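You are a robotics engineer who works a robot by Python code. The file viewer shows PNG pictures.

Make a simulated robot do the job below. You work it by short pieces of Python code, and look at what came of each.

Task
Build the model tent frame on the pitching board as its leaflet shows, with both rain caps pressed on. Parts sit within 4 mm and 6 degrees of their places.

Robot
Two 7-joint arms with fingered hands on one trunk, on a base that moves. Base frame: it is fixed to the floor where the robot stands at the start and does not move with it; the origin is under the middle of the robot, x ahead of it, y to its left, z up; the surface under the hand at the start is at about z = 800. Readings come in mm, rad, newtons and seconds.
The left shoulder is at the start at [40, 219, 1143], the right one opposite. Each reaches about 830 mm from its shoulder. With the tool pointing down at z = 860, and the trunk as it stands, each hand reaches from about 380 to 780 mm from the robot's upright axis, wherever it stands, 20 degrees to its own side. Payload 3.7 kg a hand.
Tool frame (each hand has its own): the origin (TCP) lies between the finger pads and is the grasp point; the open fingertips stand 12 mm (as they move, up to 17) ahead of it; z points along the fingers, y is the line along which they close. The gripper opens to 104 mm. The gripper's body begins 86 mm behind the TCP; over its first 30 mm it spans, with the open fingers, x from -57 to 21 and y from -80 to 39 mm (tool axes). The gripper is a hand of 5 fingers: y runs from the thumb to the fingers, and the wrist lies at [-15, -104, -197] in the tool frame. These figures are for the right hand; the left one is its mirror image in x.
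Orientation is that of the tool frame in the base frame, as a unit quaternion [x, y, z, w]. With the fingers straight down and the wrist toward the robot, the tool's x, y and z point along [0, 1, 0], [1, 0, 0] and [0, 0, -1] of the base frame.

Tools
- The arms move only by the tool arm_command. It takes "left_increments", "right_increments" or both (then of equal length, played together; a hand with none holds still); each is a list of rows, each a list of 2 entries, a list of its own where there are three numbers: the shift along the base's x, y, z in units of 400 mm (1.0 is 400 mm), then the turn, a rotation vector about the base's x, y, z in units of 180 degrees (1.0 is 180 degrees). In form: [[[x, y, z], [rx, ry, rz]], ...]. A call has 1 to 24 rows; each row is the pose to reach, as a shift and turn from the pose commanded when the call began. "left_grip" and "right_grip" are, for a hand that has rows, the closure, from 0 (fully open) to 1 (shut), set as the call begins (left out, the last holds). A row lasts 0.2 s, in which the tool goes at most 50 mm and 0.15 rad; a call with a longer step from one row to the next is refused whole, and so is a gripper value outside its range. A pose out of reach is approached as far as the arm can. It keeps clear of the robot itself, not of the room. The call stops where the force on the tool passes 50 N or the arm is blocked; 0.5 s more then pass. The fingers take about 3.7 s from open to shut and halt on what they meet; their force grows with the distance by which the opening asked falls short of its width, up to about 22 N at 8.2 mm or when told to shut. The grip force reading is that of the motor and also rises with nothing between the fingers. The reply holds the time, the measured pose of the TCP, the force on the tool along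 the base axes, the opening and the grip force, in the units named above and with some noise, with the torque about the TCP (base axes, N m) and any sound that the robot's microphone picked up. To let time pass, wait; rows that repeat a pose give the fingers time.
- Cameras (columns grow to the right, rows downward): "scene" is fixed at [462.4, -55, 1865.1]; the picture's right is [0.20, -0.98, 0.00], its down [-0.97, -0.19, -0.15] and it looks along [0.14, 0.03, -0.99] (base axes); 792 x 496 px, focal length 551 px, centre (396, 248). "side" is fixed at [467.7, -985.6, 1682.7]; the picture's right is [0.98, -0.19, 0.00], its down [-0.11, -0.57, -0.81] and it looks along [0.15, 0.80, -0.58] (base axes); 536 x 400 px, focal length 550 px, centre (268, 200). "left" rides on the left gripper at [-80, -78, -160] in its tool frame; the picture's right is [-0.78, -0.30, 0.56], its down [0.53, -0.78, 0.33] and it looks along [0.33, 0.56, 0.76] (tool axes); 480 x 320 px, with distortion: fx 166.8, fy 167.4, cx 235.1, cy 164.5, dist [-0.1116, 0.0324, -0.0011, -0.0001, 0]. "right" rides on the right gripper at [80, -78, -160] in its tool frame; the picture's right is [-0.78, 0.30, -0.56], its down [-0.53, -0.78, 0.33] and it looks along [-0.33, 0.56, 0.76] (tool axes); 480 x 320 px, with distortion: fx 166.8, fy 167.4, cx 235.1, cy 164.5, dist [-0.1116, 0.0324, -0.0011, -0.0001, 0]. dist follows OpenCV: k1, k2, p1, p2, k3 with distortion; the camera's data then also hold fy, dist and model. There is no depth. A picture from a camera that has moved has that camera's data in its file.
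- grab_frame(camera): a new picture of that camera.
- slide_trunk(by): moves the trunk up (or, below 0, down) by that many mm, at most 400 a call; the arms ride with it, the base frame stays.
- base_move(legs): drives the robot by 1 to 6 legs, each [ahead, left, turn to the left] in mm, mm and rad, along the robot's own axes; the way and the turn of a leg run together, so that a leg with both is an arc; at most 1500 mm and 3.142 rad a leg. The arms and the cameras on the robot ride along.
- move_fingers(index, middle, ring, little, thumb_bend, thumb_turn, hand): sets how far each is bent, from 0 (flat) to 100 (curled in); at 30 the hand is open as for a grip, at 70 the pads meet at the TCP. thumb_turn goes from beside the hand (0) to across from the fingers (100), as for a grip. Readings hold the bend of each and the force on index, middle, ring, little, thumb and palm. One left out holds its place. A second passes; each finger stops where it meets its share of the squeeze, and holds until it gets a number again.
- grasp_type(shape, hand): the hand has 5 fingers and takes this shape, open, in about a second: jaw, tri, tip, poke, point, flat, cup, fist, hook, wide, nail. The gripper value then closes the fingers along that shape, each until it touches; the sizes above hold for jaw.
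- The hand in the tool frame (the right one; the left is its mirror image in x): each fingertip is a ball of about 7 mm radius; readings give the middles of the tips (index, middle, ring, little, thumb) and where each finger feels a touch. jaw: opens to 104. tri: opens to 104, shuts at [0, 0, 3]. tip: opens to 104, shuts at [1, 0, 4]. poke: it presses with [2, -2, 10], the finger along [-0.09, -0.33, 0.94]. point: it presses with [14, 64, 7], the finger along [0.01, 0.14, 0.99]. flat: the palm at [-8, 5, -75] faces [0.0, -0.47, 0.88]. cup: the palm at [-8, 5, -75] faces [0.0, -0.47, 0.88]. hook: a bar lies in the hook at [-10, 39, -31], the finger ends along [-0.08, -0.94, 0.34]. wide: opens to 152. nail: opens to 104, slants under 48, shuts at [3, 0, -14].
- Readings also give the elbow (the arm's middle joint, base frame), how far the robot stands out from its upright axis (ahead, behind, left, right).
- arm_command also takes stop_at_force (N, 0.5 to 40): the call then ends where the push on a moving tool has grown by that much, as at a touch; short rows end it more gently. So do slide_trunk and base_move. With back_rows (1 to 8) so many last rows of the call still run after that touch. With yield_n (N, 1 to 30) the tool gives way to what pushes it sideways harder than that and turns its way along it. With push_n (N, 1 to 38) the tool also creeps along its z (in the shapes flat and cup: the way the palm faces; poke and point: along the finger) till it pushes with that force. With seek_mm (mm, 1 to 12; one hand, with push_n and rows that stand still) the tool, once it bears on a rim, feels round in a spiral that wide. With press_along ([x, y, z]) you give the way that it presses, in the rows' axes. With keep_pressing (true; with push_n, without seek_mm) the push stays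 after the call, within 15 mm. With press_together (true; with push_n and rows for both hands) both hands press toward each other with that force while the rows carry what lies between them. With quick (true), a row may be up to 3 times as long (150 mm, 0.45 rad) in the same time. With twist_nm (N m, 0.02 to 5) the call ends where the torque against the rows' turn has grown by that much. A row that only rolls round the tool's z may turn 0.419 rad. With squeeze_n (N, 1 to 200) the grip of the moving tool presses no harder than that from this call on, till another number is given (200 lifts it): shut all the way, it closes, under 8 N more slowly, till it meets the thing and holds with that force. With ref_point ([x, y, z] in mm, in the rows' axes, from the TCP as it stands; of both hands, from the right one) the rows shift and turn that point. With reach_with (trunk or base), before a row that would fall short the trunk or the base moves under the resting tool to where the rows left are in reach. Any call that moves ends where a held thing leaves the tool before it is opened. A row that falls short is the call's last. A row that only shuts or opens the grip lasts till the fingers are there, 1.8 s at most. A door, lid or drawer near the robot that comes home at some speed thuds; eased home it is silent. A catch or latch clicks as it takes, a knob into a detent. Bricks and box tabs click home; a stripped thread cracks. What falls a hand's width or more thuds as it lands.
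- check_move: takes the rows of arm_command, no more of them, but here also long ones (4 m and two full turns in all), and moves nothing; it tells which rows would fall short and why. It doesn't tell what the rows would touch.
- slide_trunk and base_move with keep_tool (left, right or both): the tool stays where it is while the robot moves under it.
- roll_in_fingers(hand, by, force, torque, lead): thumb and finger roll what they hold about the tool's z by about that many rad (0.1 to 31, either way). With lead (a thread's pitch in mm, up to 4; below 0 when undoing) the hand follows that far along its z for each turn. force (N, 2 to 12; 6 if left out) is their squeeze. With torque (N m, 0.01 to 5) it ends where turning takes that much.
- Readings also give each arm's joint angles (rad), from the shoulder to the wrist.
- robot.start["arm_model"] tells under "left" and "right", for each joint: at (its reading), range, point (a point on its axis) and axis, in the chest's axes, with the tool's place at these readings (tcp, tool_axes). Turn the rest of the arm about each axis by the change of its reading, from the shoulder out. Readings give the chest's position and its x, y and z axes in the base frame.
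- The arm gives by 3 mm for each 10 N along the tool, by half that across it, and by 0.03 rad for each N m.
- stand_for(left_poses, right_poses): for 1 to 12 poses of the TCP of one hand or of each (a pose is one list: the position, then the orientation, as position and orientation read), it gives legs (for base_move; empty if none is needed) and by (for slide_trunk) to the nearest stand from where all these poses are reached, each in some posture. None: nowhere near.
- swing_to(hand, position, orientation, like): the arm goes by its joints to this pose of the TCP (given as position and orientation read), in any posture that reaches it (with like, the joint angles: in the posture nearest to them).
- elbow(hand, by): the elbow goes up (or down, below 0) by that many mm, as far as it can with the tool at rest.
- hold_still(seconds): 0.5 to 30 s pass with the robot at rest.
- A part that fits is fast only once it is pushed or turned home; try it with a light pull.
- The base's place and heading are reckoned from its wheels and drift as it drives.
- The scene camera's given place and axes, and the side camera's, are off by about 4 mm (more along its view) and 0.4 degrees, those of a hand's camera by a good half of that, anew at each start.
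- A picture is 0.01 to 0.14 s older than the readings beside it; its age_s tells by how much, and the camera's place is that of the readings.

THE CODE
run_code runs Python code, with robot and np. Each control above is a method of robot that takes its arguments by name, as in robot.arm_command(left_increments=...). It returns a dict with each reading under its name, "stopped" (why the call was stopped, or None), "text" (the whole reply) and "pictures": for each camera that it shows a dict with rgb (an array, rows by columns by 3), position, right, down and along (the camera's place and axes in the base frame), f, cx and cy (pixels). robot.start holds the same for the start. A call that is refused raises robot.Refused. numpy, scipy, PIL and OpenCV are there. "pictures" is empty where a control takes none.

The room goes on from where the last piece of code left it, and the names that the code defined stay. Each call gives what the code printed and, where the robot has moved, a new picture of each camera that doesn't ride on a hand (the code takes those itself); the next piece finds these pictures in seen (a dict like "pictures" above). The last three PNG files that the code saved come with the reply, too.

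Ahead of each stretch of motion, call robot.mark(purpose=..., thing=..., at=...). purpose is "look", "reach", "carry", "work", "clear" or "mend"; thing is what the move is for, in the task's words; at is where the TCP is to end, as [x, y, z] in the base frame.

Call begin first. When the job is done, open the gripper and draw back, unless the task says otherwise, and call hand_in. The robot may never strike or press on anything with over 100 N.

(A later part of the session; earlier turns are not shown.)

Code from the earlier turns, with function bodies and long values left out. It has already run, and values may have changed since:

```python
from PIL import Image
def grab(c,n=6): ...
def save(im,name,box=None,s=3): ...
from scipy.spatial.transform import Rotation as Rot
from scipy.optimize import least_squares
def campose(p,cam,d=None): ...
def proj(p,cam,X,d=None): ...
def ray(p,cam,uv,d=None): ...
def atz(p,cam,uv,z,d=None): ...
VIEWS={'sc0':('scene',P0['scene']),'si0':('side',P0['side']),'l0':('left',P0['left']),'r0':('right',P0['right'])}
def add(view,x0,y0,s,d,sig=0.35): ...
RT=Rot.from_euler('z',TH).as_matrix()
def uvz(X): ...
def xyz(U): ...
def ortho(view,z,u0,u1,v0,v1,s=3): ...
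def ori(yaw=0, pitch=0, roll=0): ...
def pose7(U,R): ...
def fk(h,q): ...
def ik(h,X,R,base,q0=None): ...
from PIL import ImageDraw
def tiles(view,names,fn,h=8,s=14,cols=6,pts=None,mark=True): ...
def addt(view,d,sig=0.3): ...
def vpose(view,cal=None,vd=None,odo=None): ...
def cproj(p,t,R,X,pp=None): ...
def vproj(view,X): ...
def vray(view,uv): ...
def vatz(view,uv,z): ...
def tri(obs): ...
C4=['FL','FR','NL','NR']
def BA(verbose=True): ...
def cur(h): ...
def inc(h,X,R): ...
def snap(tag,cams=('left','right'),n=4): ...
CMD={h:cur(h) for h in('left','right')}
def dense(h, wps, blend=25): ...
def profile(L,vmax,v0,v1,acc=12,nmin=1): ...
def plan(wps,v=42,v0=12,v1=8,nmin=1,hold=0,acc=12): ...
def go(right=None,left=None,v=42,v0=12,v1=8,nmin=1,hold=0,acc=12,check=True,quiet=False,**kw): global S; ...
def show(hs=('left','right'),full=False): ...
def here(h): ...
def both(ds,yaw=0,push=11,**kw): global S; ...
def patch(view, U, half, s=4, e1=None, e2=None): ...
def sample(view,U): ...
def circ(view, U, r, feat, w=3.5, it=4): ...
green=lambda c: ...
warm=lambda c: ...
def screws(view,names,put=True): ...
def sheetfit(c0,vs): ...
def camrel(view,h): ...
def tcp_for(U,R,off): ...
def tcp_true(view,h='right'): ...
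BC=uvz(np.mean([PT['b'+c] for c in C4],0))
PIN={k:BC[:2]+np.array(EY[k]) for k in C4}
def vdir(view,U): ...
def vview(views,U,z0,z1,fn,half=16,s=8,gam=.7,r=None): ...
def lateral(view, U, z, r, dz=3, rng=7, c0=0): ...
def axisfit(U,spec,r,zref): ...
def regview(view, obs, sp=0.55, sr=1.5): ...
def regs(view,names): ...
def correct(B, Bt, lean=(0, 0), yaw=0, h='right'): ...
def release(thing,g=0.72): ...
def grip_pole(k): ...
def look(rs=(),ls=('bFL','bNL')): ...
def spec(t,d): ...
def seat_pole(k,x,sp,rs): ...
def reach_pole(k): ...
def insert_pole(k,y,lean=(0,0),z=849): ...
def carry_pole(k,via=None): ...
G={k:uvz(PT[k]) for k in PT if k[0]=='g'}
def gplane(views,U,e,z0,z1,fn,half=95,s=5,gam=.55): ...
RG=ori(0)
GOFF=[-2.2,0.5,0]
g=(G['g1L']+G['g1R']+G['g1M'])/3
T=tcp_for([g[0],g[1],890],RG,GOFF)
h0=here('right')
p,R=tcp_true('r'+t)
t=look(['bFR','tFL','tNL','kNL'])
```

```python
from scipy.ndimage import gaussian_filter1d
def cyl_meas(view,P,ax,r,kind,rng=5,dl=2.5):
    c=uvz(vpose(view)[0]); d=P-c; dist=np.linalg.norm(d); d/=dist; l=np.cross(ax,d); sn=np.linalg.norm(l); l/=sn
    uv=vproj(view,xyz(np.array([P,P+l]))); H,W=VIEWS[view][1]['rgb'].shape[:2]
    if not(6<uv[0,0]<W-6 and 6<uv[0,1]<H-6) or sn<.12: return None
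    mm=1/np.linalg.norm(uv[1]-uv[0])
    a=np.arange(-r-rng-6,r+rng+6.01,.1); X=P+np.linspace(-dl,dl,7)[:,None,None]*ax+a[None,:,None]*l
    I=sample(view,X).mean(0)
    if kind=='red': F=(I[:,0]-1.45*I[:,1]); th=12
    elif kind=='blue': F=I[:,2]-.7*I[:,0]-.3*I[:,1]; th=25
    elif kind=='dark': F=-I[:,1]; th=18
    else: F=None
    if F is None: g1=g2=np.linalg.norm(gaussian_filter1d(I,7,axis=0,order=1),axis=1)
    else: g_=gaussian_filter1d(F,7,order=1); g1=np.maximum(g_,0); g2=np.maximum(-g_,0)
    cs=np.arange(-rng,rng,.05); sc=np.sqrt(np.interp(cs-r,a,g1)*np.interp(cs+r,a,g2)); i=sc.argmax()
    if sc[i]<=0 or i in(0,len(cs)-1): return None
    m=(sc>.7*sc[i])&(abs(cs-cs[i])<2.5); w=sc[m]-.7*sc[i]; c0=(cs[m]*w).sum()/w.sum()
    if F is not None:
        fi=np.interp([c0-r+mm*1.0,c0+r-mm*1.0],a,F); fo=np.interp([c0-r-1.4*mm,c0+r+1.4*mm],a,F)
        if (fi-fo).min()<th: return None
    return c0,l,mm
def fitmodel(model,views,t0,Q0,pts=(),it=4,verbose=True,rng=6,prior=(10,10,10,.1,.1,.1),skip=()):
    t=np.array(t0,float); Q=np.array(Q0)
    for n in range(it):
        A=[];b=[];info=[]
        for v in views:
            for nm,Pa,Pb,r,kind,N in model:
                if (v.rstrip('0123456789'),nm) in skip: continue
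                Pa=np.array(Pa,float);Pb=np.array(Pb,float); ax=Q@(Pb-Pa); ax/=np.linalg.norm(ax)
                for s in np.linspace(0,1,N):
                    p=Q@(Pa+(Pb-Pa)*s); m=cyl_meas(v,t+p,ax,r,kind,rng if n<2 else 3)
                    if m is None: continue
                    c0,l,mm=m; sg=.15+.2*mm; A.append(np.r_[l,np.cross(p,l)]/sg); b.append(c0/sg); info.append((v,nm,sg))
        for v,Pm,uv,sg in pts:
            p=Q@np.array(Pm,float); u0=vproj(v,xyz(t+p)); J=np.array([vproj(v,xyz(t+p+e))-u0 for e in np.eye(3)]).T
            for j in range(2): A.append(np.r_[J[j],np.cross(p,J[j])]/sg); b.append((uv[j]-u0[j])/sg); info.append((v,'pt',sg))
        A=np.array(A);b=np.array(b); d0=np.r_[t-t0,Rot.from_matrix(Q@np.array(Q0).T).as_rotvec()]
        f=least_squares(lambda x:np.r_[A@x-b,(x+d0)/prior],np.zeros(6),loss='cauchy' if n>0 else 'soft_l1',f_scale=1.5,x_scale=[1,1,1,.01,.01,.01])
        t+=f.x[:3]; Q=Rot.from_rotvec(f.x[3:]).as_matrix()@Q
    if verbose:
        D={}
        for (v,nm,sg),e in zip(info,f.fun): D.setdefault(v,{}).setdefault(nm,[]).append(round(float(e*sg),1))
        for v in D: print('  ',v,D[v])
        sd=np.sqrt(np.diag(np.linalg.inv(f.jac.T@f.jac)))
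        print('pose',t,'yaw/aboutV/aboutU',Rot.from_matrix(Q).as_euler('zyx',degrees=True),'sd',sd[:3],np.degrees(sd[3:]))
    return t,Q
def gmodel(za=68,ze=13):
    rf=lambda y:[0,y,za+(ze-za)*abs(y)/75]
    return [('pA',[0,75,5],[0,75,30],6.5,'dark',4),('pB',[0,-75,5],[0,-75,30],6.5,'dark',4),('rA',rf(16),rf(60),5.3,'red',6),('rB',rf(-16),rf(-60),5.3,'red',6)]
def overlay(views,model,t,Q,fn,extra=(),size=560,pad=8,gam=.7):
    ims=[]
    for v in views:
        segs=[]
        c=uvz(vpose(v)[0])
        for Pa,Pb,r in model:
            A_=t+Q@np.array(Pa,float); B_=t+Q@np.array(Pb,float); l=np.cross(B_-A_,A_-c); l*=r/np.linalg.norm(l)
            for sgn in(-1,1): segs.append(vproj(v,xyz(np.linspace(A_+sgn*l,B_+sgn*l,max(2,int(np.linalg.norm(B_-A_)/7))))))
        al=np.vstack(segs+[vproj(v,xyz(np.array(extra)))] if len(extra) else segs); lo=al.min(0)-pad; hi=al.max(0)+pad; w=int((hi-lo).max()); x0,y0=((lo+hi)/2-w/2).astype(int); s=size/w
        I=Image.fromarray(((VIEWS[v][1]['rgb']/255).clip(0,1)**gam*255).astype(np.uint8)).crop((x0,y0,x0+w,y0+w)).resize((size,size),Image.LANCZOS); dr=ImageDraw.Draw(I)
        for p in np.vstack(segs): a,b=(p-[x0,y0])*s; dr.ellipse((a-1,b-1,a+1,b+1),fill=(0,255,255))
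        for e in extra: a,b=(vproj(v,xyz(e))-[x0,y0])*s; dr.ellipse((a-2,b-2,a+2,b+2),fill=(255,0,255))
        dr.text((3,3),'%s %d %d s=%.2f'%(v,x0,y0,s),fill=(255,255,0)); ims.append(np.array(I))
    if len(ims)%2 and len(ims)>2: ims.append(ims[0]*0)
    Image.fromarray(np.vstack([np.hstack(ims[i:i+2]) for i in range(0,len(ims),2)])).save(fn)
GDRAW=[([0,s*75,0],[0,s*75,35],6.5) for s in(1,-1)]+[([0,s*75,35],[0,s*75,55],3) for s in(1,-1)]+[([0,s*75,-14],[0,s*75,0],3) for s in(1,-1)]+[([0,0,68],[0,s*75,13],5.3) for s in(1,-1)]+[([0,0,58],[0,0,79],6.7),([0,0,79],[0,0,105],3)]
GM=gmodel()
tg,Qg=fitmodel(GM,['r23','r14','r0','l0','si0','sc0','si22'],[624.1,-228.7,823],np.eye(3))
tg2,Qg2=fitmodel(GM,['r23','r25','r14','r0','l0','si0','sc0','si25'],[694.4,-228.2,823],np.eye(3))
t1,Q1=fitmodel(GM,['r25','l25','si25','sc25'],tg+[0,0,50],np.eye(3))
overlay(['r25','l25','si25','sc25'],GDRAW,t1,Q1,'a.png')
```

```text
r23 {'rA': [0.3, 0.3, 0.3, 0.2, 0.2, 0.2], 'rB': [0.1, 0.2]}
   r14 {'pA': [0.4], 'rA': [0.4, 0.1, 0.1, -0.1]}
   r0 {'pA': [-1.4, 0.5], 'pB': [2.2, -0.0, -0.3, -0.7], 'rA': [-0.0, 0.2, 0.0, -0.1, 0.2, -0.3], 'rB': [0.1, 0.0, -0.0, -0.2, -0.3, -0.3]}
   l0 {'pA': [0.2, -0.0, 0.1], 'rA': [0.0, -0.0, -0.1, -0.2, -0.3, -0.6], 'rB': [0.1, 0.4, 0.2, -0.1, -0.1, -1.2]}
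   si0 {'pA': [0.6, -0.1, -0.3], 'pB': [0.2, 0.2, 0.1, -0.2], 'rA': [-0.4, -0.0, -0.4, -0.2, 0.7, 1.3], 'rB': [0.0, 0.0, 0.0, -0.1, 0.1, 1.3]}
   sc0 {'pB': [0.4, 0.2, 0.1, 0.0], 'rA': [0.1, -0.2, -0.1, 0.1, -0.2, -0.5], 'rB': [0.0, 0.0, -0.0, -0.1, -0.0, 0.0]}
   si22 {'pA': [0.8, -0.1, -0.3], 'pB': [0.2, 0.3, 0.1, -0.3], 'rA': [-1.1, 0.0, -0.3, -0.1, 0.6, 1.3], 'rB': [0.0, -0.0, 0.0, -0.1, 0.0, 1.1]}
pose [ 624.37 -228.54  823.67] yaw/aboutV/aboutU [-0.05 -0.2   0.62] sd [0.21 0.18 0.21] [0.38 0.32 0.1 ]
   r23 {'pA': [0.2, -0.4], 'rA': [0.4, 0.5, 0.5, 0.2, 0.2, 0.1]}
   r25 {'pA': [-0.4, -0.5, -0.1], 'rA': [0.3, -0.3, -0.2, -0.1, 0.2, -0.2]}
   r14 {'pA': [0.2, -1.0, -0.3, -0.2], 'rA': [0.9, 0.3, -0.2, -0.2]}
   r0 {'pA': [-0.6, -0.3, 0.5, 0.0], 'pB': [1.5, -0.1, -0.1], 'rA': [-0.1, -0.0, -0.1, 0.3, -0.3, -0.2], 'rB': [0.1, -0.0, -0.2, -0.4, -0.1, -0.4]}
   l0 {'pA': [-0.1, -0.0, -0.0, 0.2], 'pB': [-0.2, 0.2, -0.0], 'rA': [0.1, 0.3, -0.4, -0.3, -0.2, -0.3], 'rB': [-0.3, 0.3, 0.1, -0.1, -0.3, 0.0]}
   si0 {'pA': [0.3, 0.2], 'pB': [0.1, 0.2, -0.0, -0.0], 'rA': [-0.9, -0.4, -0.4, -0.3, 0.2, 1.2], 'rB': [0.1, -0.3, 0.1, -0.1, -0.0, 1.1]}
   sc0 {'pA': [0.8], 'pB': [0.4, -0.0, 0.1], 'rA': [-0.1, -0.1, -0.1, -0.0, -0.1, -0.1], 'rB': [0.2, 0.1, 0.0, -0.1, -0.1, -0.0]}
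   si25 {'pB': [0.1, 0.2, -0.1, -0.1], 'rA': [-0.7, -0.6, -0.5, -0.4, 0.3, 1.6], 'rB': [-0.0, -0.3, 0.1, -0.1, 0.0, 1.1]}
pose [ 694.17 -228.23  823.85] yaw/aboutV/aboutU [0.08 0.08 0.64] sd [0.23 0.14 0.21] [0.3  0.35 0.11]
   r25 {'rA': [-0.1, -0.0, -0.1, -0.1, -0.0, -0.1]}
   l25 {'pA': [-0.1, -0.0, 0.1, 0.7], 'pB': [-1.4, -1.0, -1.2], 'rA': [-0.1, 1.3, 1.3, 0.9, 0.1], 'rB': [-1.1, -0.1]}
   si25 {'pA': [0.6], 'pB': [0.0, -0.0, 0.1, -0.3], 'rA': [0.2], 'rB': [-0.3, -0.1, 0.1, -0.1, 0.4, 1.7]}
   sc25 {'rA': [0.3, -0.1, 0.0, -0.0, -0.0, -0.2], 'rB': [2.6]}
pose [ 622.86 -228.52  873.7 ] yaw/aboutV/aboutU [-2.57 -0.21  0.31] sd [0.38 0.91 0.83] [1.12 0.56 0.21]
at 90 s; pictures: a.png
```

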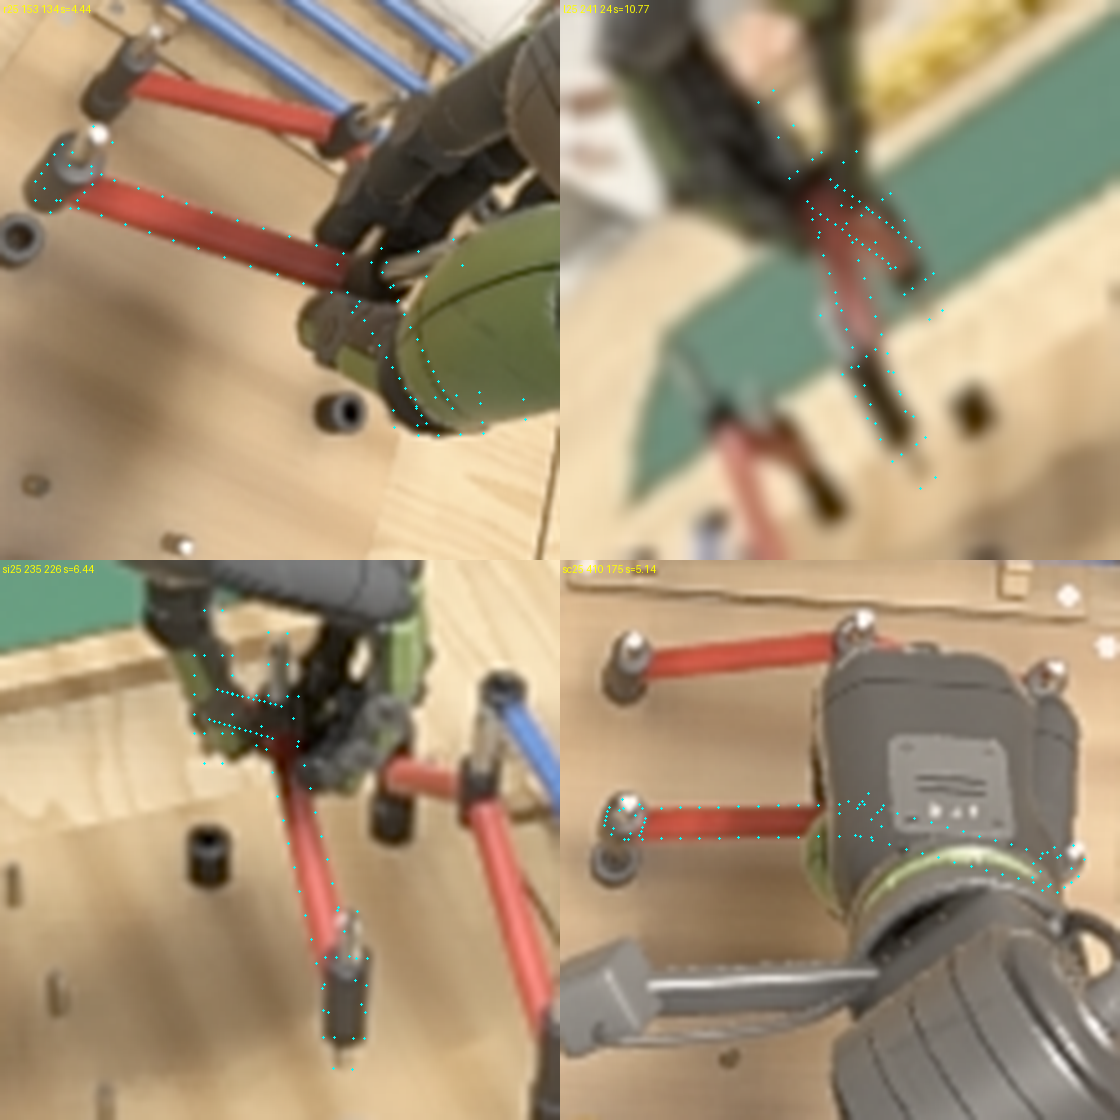

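```python
def gmodel(za=67.7,ze=15):
    rf=lambda y:[0,y,za+(ze-za)*abs(y)/75]
    return [('pA',[0,75,5],[0,75,30],6.5,'dark',4),('pB',[0,-75,5],[0,-75,30],6.5,'dark',4),('rA',rf(18),rf(54),5.3,'red',6),('rB',rf(-18),rf(-54),5.3,'red',6)]
GM=gmodel()
for vs,t0 in [(['r23','r14','r0','l0','si0','sc0','si22'],tg),(['r23','r25','r14','r0','l0','si0','sc0','si25'],tg2)]:
    a,b=fitmodel(GM,vs,t0,np.eye(3),verbose=False); print(a,Rot.from_matrix(b).as_euler('zyx',degrees=True))
def place(t,Q,tt,Qt,h='right'):
    D=Qt@Q.T; return np.array(tt)+D@(here(h)-t), RT@D@RT.T@CMD[h][1]
Q90=Rot.from_euler('z',90,degrees=True).as_matrix()
def carry_gable(t,Q,v):
    tt=np.array([BC[0],v,949.]); Tn,Rn=place(t,Q,tt,Q90); h0=here('right')
    go(right=[([h0[0],h0[1]+5,1036],None,30),([Tn[0],Tn[1],1036],Rn,18),(Tn,Rn)],v=36,v0=10,v1=4,acc=7)
    return tt
tt=carry_gable(t1,Q1,PIN['FL'][1])
t=look(['bFL','bNL'])
t1,Q1=fitmodel(GM,[c+t for c in('r','l','si','sc')],tt,Q90)
TOP=lambda k:np.r_[PIN[k],927]
overlay([c+t for c in('r','l','si','sc')],GDRAW,t1,Q1,'a.png',extra=[TOP('FL'),TOP('NL')],size=700)
```

```text
[ 624.21 -228.52  822.77] [-0.02  0.11  0.92]
[ 694.19 -228.31  822.87] [0.01 0.22 0.41]
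t 95.3 stopped None
right uvz [ 601.8   236.79 1016.4 ] yaw/aboutV/aboutU [92.38  0.    0.  ] F [ 1.59 -0.21 -0.5 ] T [ 0.02 -0.02  0.01] open 6.2 grip 14.1 ff [7.3, 6.4, 0.0, 0.0, 13.5, 0.0]
   tips [[7.0, 10.0, 3.6], [-10.0, 9.0, 4.2], [-26.8, 3.4, -0.8], [-42.5, 6.1, -12.1], [2.1, -13.1, 2.9]] q [1.543, 0.138, -1.283, 1.386, 1.721, -1.237, -0.384]
  >> ['right_touch: [[7.5, 6.3, 3.8], [-9.5, 4.7, 3.8], -, -, [0.9, -8.5, 3.4]]', "right joints allow a turn about the tool's z of: [2.618, -1.047]"]
  r26 bFL [0.8  1.45]  r26 bNL [0.54 0.6 ]reg r26 [-0.35  0.17 -0.16 -0.88 -1.03  0.71] [-0.6  0.8  0.  -0.4]
  l26 bFL [ 0.33 -1.76]  l26 bNL [-0.44 -1.38]reg l26 [ 0.03  0.48  0.09 -1.46  0.03  0.37] [ 0.3  0.4 -0.2  0.3]
   r26 {'pA': [-0.2], 'rA': [-0.3, -0.3, -0.3, -0.2, -0.1, -0.1]}
   l26 {'pA': [0.2, 0.1, 0.2, -0.0], 'pB': [-0.1, 0.6, -0.7, -0.2], 'rA': [-1.1, 0.2, -0.1, 0.2, 0.1, 0.1], 'rB': [0.2, 0.4, 0.0, 0.1, -0.5]}
   si26 {'pA': [0.9], 'pB': [1.0, -0.6, 1.2, 0.5], 'rA': [2.0, -0.6]}
   sc26 {'pA': [-0.5], 'rA': [0.2, 0.5, 0.5, 1.0, 1.7]}
pose [603.56 239.15 950.4 ] yaw/aboutV/aboutU [87.98 -1.18  1.22] sd [0.18 0.7  0.22] [0.95 0.47 0.33]
at 95 s; pictures: scene, side, a.png
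```

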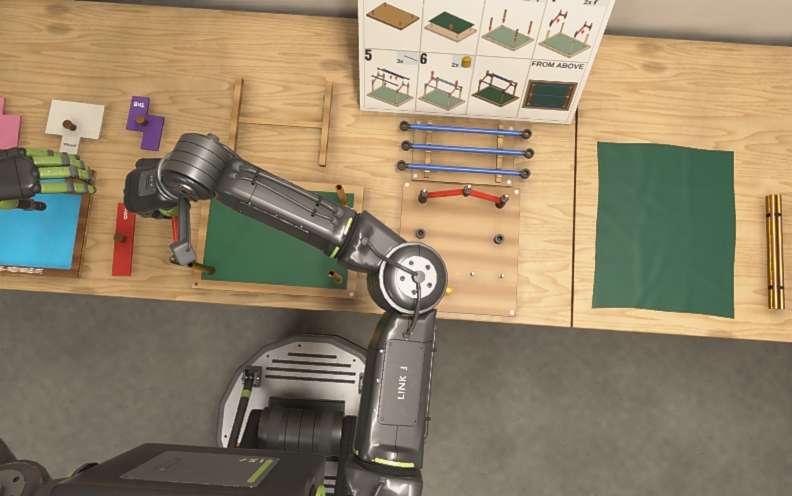

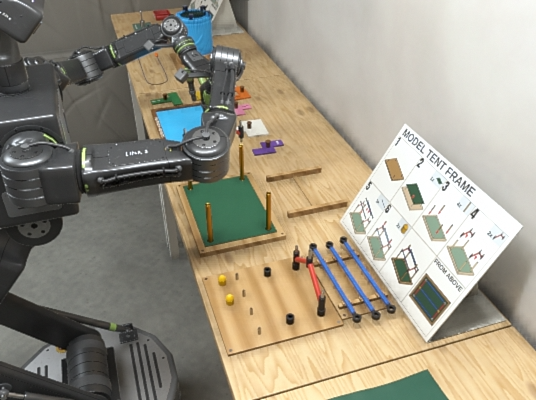

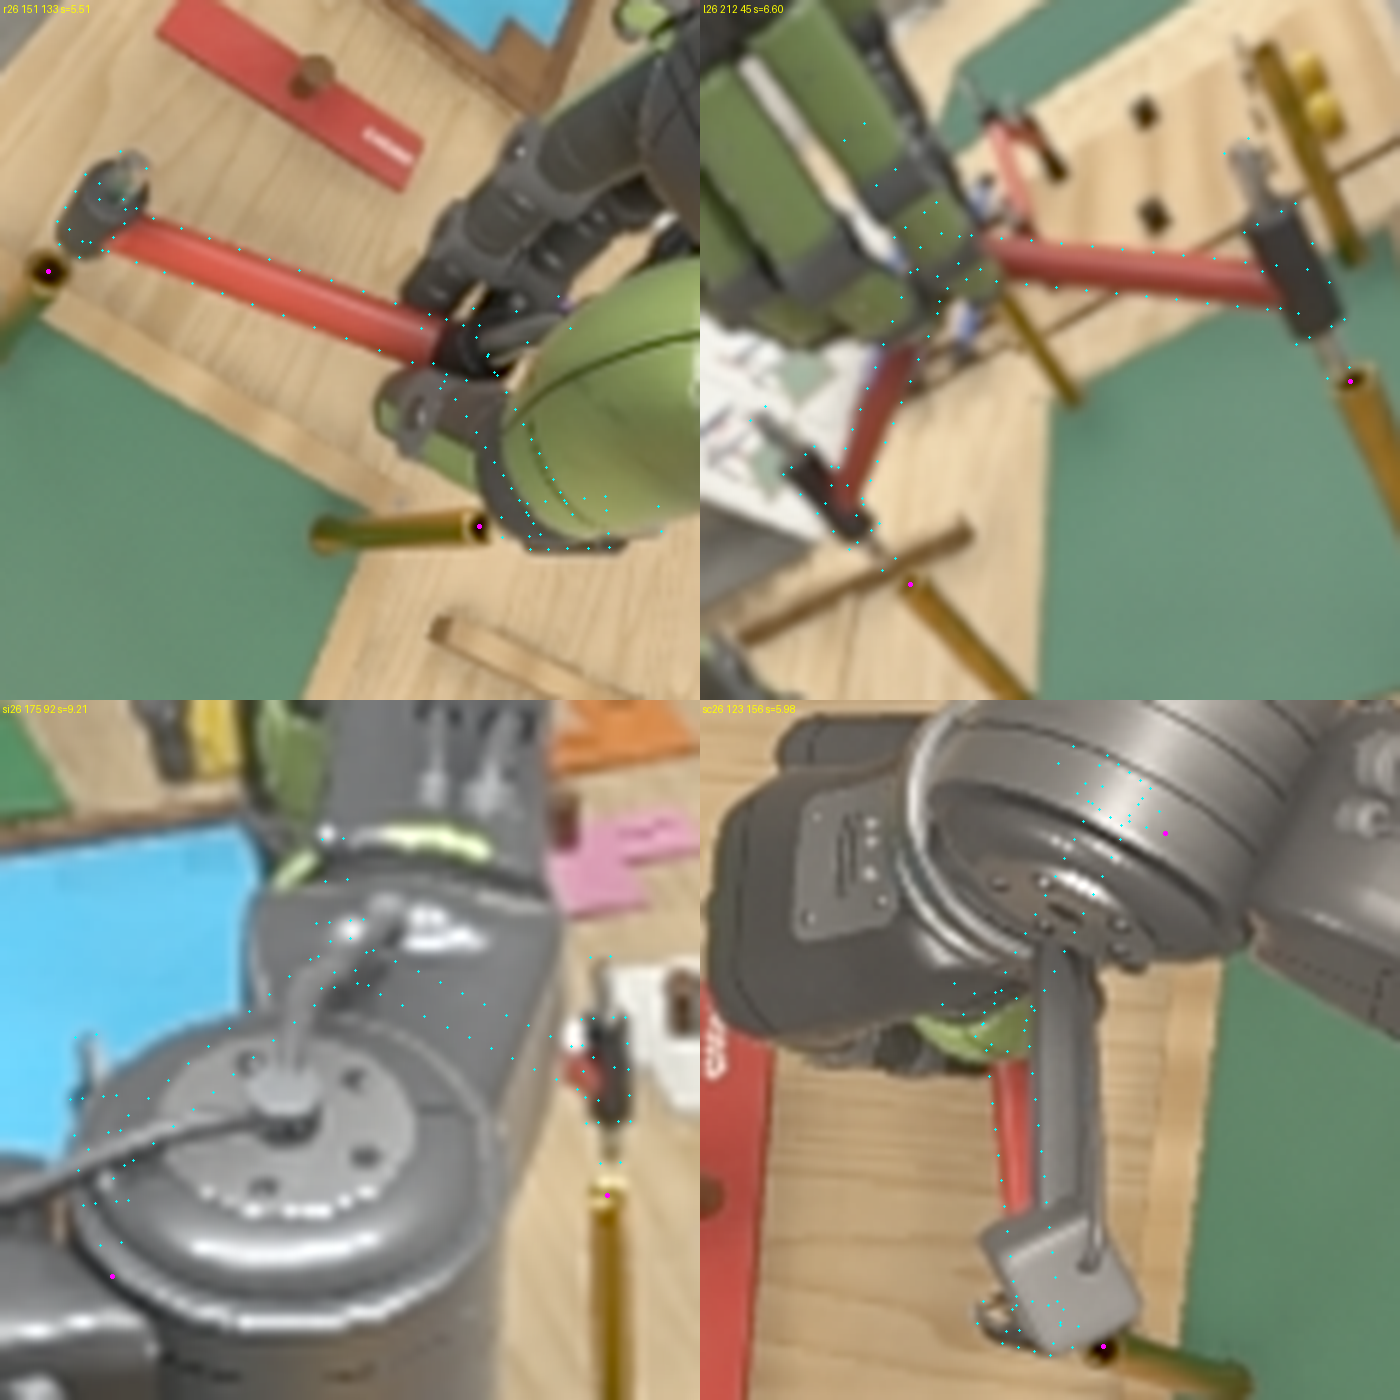

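```python
def zoom(items,fn,h=14,s=14,gam=.55,cols=3):
    T=2*h*s; out=Image.new('RGB',(T*min(cols,len(items)),T*((len(items)+cols-1)//cols))); ZO.clear()
    for i,(v,Us) in enumerate(items):
        uv=vproj(v,xyz(np.array(Us))); c=uv.mean(0); x0,y0=int(round(c[0]))-h,int(round(c[1]))-h
        I=Image.fromarray(((VIEWS[v][1]['rgb']/255).clip(0,1)**gam*255).astype(np.uint8)).crop((x0,y0,x0+2*h,y0+2*h)).resize((T,T),Image.LANCZOS); d=ImageDraw.Draw(I)
        for p in uv: a,b=(p-[x0,y0])*s; d.ellipse((a-1.5,b-1.5,a+1.5,b+1.5),fill=(255,0,255))
        d.text((3,3),'%d %s'%(i,v),fill=(255,255,0)); d.rectangle((0,0,T-1,T-1),outline=0)
        ox,oy=T*(i%cols),T*(i//cols); out.paste(I,(ox,oy)); ZO.append((v,x0-ox/s,y0-oy/s,s))
    out.save(fn)
ZO=[]
def zp(i,a,b): v,x0,y0,s=ZO[i]; return np.array([x0+a/s,y0+b/s])
ringp=lambda c,r,n=12:[np.array(c)+[r*np.cos(a),r*np.sin(a),0] for a in np.linspace(0,2*np.pi,n,endpoint=False)]
def post(t,Q,s): return [t+Q@np.array(p) for p in [[0,s*75,55],[0,s*75,35],[0,s*75,-14]]+ringp([0,s*75,35],6.5)+ringp([0,s*75,0],6.5)]
zoom([('r23',post(np.array([624.3,-228.6,823]),np.eye(3),1)),('r26',post(t1,Q1,1)),('l26',post(t1,Q1,1)),('l26',post(t1,Q1,-1)),('si26',post(t1,Q1,-1)),('sc26',post(t1,Q1,1))],'a.png',h=20,s=12)
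```

```text
at 95 s; pictures: a.png
```

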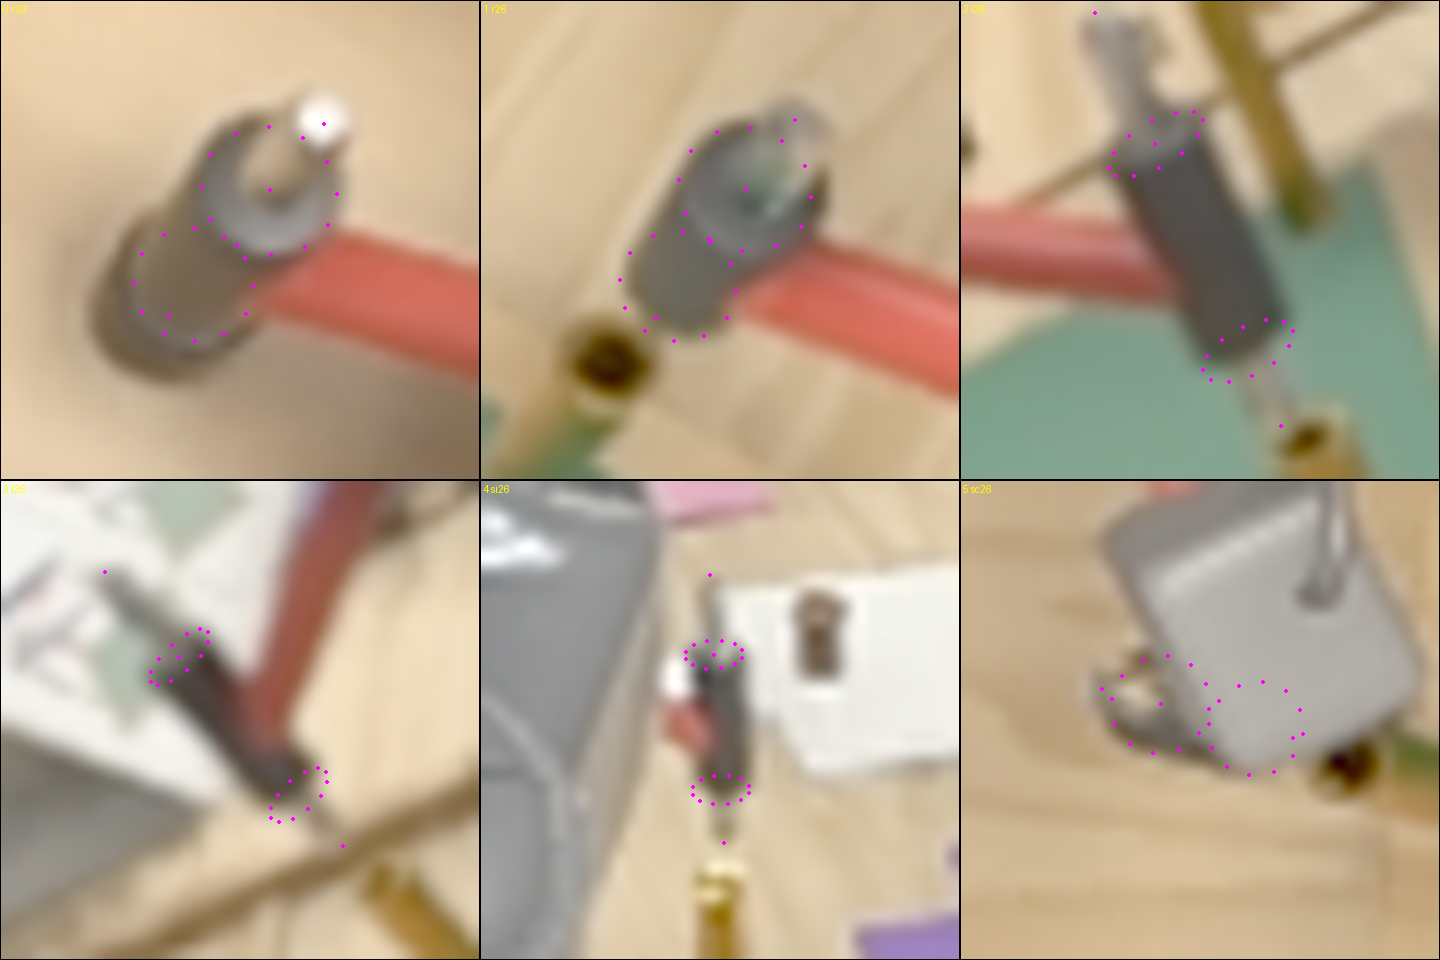

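```python
lum=lambda c:c[...,0]+c[...,1]
for v,ks in [('sc25',C4),('sc24',C4),('r26',['NL','FL']),('sc26',['NL']),('l26',['NL'])]:
    for k in ks:
        uv,U,r,e=circ(v,TOP(k),4,lum,2.5); print(v,k,(U-TOP(k))[:2],'r %.1f e %.2f'%(r,e))
zoom([(v,[TOP(k)]+ringp(TOP(k),6.2)) for v,ks in [('sc25',C4),('si25',C4),('l25',C4),('r26',['NL','FL']),('l26',['NL','FL'])] for k in ks],'a.png',h=8,s=20,cols=4,gam=.7)
```

```text
sc25 FL [0.01 0.83] r 4.5 e 0.18
sc25 FR [ 0.19 -0.82] r 4.1 e 0.25
sc25 NL [0.13 0.34] r 4.5 e 0.41
sc25 NR [ 0.13 -0.47] r 3.4 e 0.25
sc24 FL [0.03 0.85] r 4.5 e 0.16
sc24 FR [ 0.18 -0.85] r 4.1 e 0.24
sc24 NL [0.13 0.5 ] r 4.5 e 0.37
sc24 NR [ 0.13 -0.47] r 3.4 e 0.24
r26 NL [0.23 0.44] r 4.4 e 0.35
r26 FL [ 0.61 -0.77] r 3.9 e 0.42
sc26 NL [-1.66 -0.08] r 4.0 e 0.18
l26 NL [-0.34 -0.34] r 3.5 e 0.23
at 95 s; pictures: a.png
```

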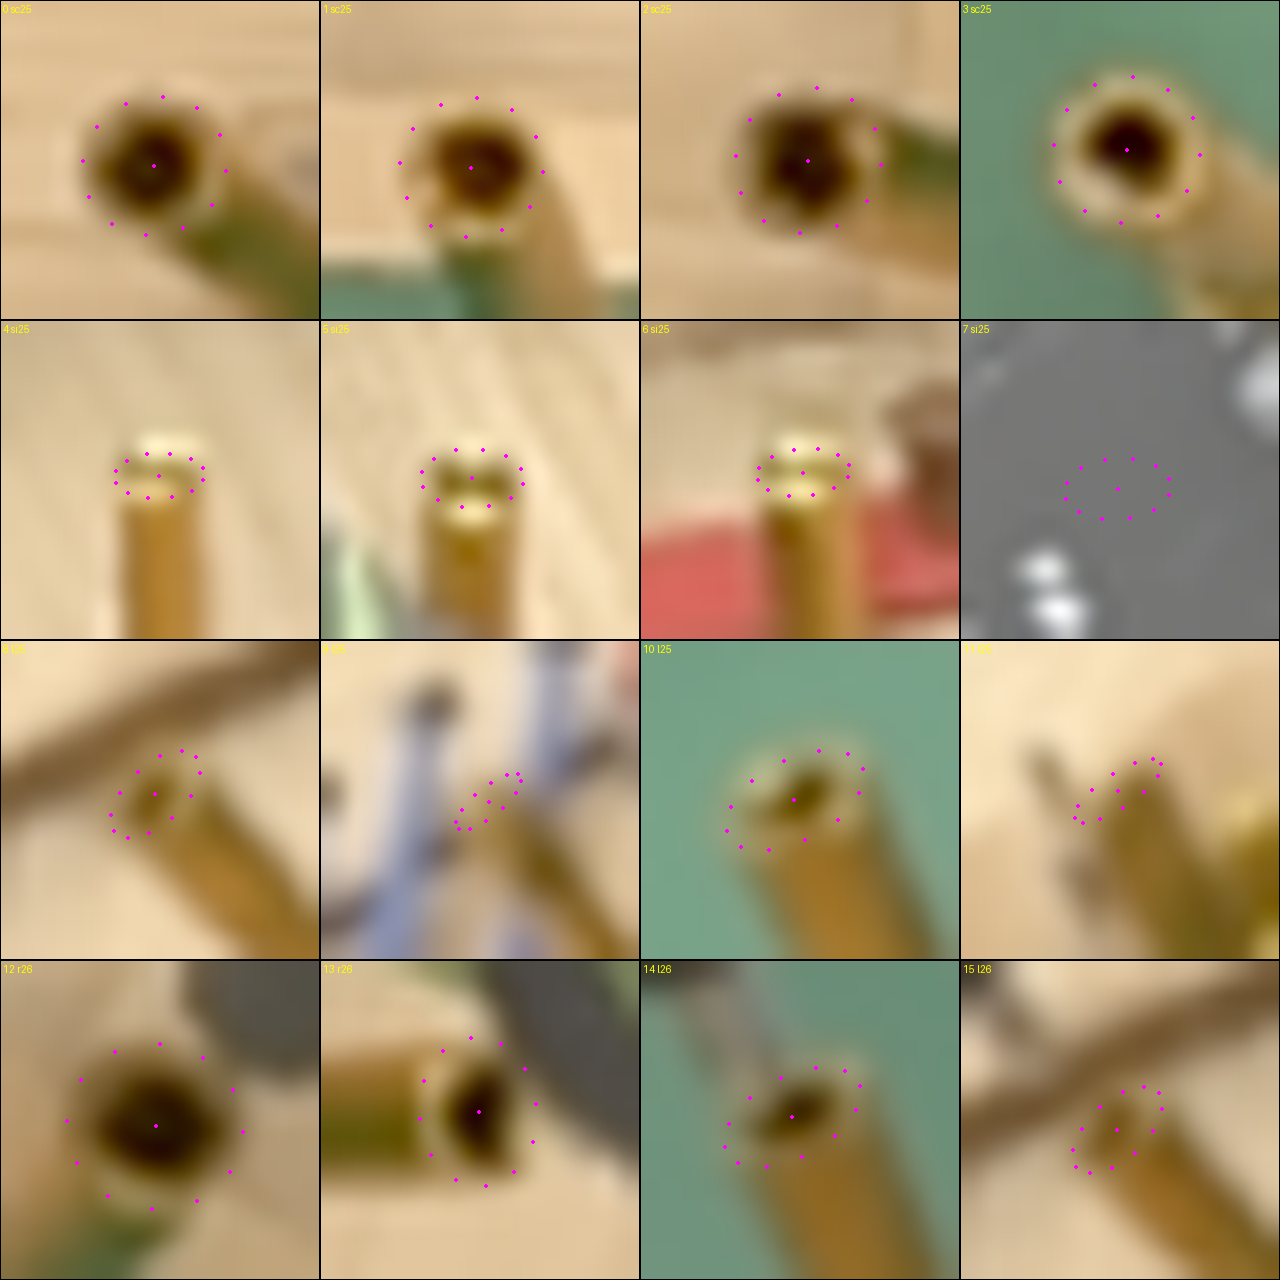

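```python
zoom([('r23',post(np.array([624.3,-228.6,823]),np.eye(3),1)),('r26',post(t1,Q1,1)),('l26',post(t1,Q1,1)),('l26',post(t1,Q1,-1)),('si26',post(t1,Q1,-1)),('sc26',post(t1,Q1,1))],'a.png',h=20,s=12)
pts=[('r26',[0,75,36.3],zp(1,754,186),.3),('r26',[0,75,56],zp(1,797,122),.6),('r26',[0,75,1.3],zp(1,688,283),.4),
('l26',[0,75,36.3],zp(2,1158,140),.5),('l26',[0,75,1.3],zp(2,1243,340),.5),('l26',[0,-75,1.3],zp(3,292,787),.5),('l26',[0,-75,36.3],zp(3,177,656),.6),
('si26',[0,-75,1.3],zp(4,722,786),.4),('sc26',[0,75,36.3],zp(5,1158,705),.6)]
t1,Q1=fitmodel(GM,['r26','l26','si26','sc26'],t1,Q1,pts=pts,skip=[('si','pA'),('si','rA'),('sc','pA')])
def post(t,Q,s): return [t+Q@np.array(p) for p in [[0,s*75,56],[0,s*75,36.3],[0,s*75,-13]]+ringp([0,s*75,36.3],6.5)+ringp([0,s*75,1.3],6.5)]
def gerr(t,Q,side):
    for s,k in((1,'N'),(-1,'F')): print(k,'spigot tip - pole top',t+Q@[0,s*75,-13]-TOP(k+side))
gerr(t1,Q1,'L')
p,R=tcp_true('r26'); print('hub in tool',R.T@(xyz(t1+Q1@[0,0,63.5])-p))
zoom([('r26',[t1+Q1@p for p in ringp([0,0,80],6.7)+[[0,0,106]]]),('r26',post(t1,Q1,1)),('l26',post(t1,Q1,1)),('l26',post(t1,Q1,-1)),('si26',post(t1,Q1,-1)),('sc26',post(t1,Q1,1))],'a.png',h=20,s=12)
```

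```text
r26 {'pA': [-0.3], 'rA': [-0.3, -0.2, -0.2, -0.2, -0.1, -0.1], 'pt': [-0.3, -0.1, 0.2, -0.4, -0.5, -0.1]}
   l26 {'pA': [0.3, 0.2, 0.3, 0.1], 'pB': [-0.1, 0.7, -0.6, -0.2], 'rA': [-1.1, 0.1, -0.2, 0.2, 0.1, 0.0], 'rB': [0.1, 0.3, 0.0, 0.0, -0.6], 'pt': [-0.6, -0.3, 0.1, 0.3, 0.2, 0.3, -0.2, -0.3]}
   si26 {'pB': [0.9, -0.7, 1.1, 0.3], 'pt': [-0.1, -0.0]}
   sc26 {'rA': [0.3, 0.6, 0.6, 1.0, 1.7], 'pt': [-0.1, -0.2]}
pose [603.64 239.16 950.39] yaw/aboutV/aboutU [87.92 -1.11  1.3 ] sd [0.16 0.46 0.2 ] [0.62 0.28 0.25]
N spigot tip - pole top [1.38 5.27 9.01]
F spigot tip - pole top [ 1.26 -0.23 11.78]
hub in tool [-1.56  0.64  3.2 ]
at 95 s; pictures: a.png
```

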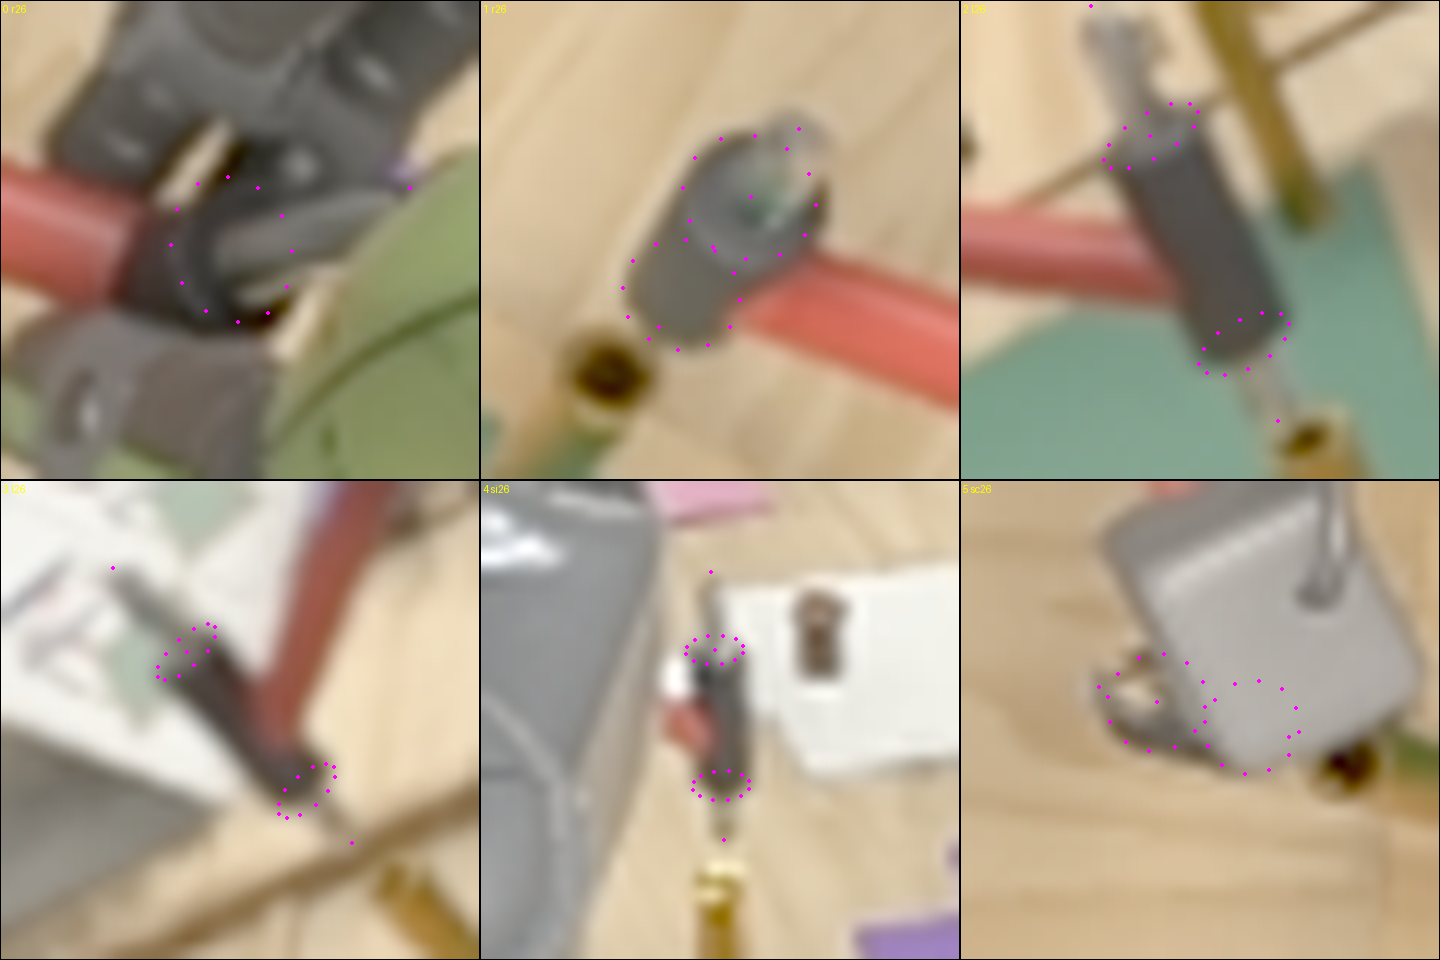

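```python
tt=np.array([BC[0],PIN['FL'][1]+.2,943.]); Tn,Rn=place(t1,Q1,tt,Q90)
go(right=[(Tn,Rn)],v=6,v0=5,v1=4)
t=look(['bFL','bNL'])
for k in ['NL','FL']:
    uv,U,r,e=circ('r'+t,TOP(k),4,lum,2.5); print(k,(U-TOP(k))[:2],'r %.1f e %.2f'%(r,e))
ptsr=[('r'+t,a,b,c) for v,a,b,c in pts if v[0]=='r']
t1,Q1=fitmodel(GM,[c+t for c in('r','l','si','sc')],tt,Q90,pts=ptsr,skip=[('si','pA'),('si','rA'),('sc','pA'),('sc','pB')])
gerr(t1,Q1,'L')
def gzoom(t,t1,Q1,fn='a.png'): zoom([('r'+t,[t1+Q1@p for p in ringp([0,0,80],6.7)+[[0,0,106]]]),('r'+t,post(t1,Q1,1)),('l'+t,post(t1,Q1,1)),('l'+t,post(t1,Q1,-1)),('si'+t,post(t1,Q1,-1)),('sc'+t,post(t1,Q1,1))],fn,h=22,s=10)
gzoom(t,t1,Q1)
```

```text
t 96.2 stopped None
right uvz [ 600.92  236.2  1007.4 ] yaw/aboutV/aboutU [94.36  1.4   0.95] F [ 0.17 -0.22 -0.8 ] T [0.   0.01 0.04] open 6.1 grip 14.5 ff [7.0, 6.6, 0.0, 0.1, 13.4, 0.1]
   tips [[7.0, 10.0, 3.6], [-10.0, 9.0, 4.2], [-26.8, 3.4, -0.8], [-42.5, 6.1, -12.1], [2.1, -13.1, 2.9]] q [1.532, 0.117, -1.288, 1.346, 1.738, -1.269, -0.433]
  >> ['right_touch: [[6.9, 6.1, 4.6], [-9.8, 4.8, 2.9], -, -, [1.4, -8.2, 3.8]]', "right joints allow a turn about the tool's z of: [2.618, -1.047]"]
  r27 bFL [0.87 0.98]  r27 bNL [1.13 0.59]reg r27 [-0.43 -0.02 -0.32 -0.28 -1.35  0.52] [-0.   0.6 -0.6 -0.5]
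  l27 bFL [ 0.34 -1.49]  l27 bNL [-0.46 -1.26]reg l27 [ 0.03  0.43  0.13 -1.25  0.    0.4 ] [ 0.4  0.3 -0.3  0.3]
NL [0.17 1.54] r 5.8 e 0.20
FL [ 0.27 -2.76] r 3.5 e 0.56
   r27 {'pA': [-0.2, 0.2], 'rA': [0.0, -0.0, -0.1, -0.1, -0.1, -0.1], 'pt': [-0.2, 0.1, 0.4, -0.1, -0.6, -0.2]}
   l27 {'pA': [-0.1, 0.2, 0.1, 0.1], 'pB': [-0.3, 0.2, -0.2], 'rA': [-1.3, -0.7, -0.1, -0.1, -0.2, 0.6], 'rB': [-0.7, -0.1, -0.2, -0.1, -0.2]}
   si27 {'pB': [0.2, 0.2, 0.4, 0.6]}
   sc27 {'rA': [1.5, 2.0, 2.2]}
pose [601.89 237.1  941.94] yaw/aboutV/aboutU [90.05  0.35  0.34] sd [0.16 0.52 0.24] [0.69 0.38 0.27]
N spigot tip - pole top [-0.75  0.17  2.41]
F spigot tip - pole top [-0.75  0.31  1.48]
at 96 s; pictures: scene, side, a.png
```

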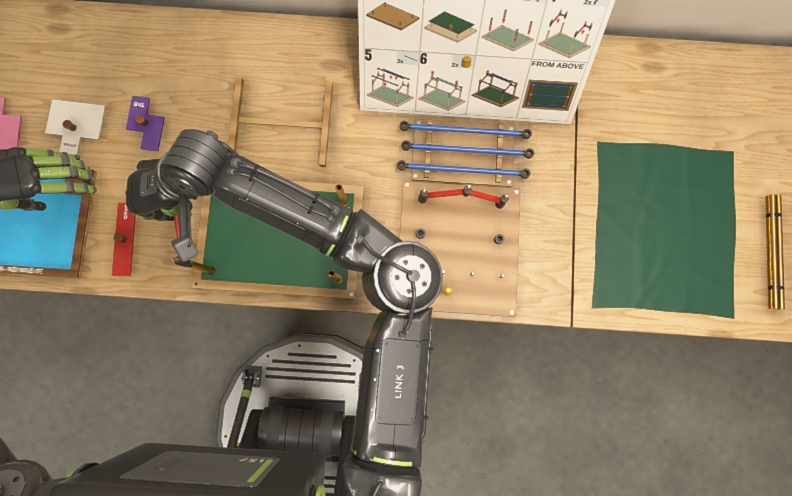

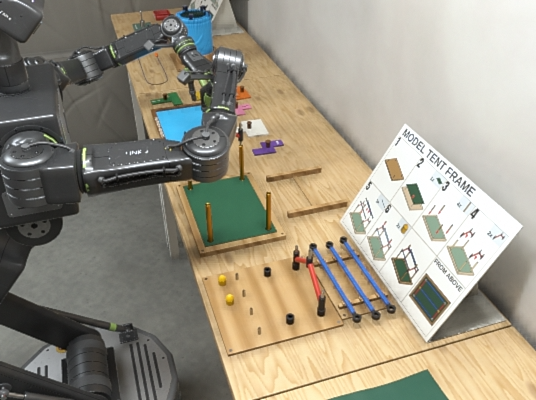

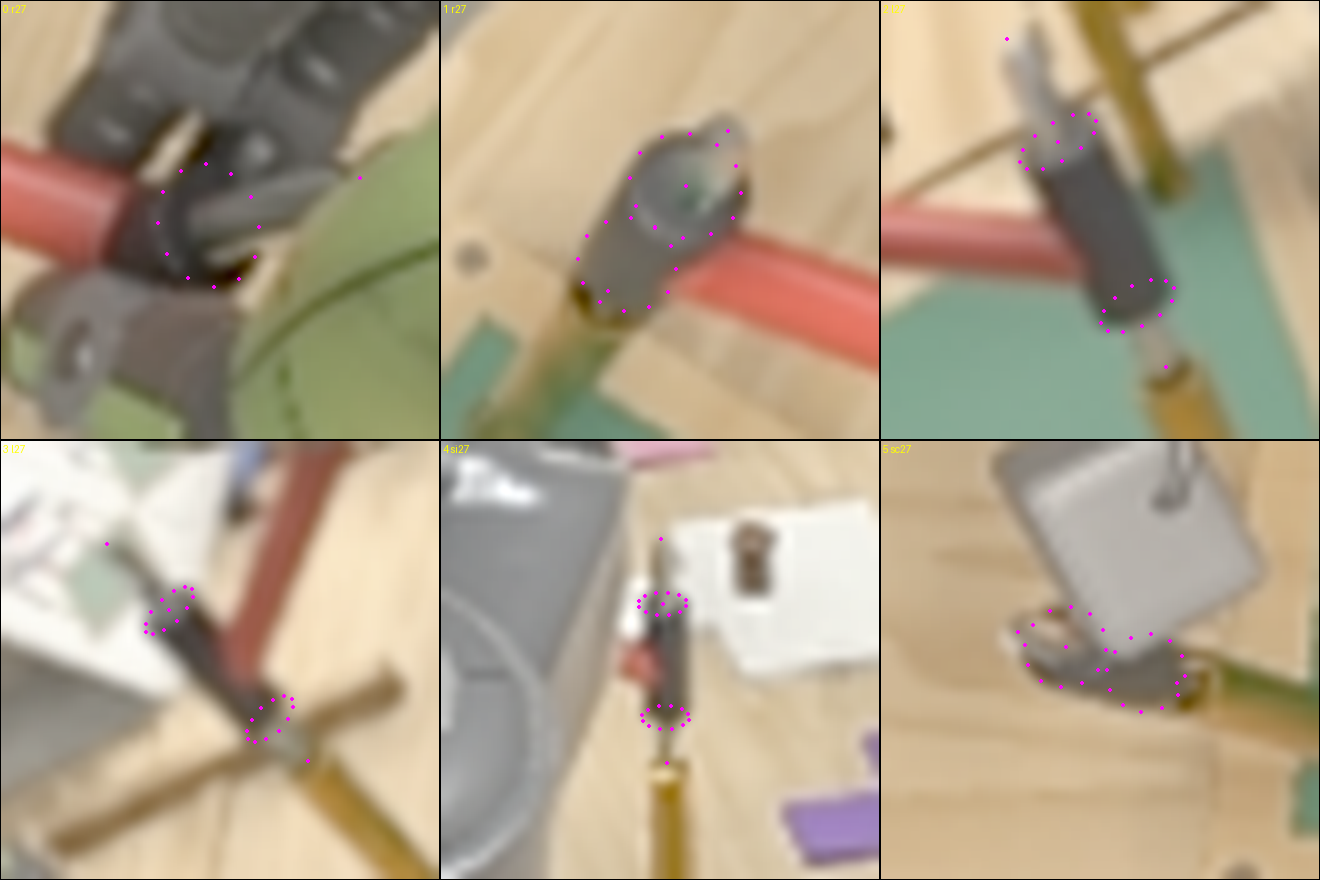

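```python
h0=here('right')+[.6,0,0]
go(right=[(h0+[0,0,-1.5],None,1),(h0+[0,0,-20],None)],v=3,v0=2,v1=2,acc=1,stop_at_force=5)
t=look(['bFL','bNL'])
t1,Q1=fitmodel(GM,[c+t for c in('r','l','si')],tt+[0,0,-17],Q90,skip=[('si','pA'),('si','rA')],prior=(3,1,10,.02,.05,.02))
gerr(t1,Q1,'L'); gzoom(t,t1,Q1)
```

```text
t 98.6 stopped stopped in row 8 (right hand): the force on the tool changed by as much as was asked; the commanded pose now lies on the row's line, as far along as the tool got
right uvz [600.18 236.7  991.7 ] yaw/aboutV/aboutU [94.36  1.52  0.85] F [0.  0.  0.3] T [-0.01 -0.05  0.03] open 6.1 grip 14.5 ff [6.8, 7.3, 0.2, 0.1, 14.0, 0.1]
   tips [[7.0, 10.0, 3.6], [-10.0, 9.0, 4.2], [-26.8, 3.4, -0.8], [-42.5, 6.1, -12.1], [2.1, -13.1, 2.9]] q [1.511, 0.127, -1.316, 1.365, 1.726, -1.234, -0.435]
  >> ['right_touch: [[6.4, 5.6, 3.4], [-9.8, 3.7, 2.6], -, -, [0.9, -7.8, 3.5]]', "right joints allow a turn about the tool's z of: [2.618, -1.047]", "stopped in row 8 (right hand): the force on the tool changed by as much as was asked; the commanded pose now lies on the row's line, as far along as the tool got"]
  r28 bNL [-1.22  0.44]reg r28 [ 0.28  0.44  0.12 -1.    0.81 -0.53] [0.4 0.5]
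  l28 bFL [ 0.49 -1.7 ]  l28 bNL [-0.51 -1.49]reg l28 [ 0.05  0.5   0.15 -1.42  0.07  0.48] [ 0.5  0.3 -0.4  0.4]
   r28 {'pA': [-0.1], 'rA': [0.1, 0.1, 0.0, -0.1, -0.0, -0.0]}
   l28 {'pA': [0.0, 0.0, 0.2, -0.1], 'pB': [-0.2, 1.5, -0.6, -0.1], 'rA': [-0.6, -0.6, -0.0, 0.0, 0.0, 0.3], 'rB': [-0.4, 0.1, 0.0, -0.1, -0.3]}
   si28 {'pB': [0.3, -0.0, 0.6, 0.7]}
pose [601.62 236.84 925.49] yaw/aboutV/aboutU [90.65 -0.09  0.27] sd [0.17 0.5  0.23] [0.67 0.47 0.32]
N spigot tip - pole top [ -0.92  -0.89 -14.63]
F spigot tip - pole top [ -0.93   0.81 -14.39]
at 99 s; pictures: scene, side, a.png
```

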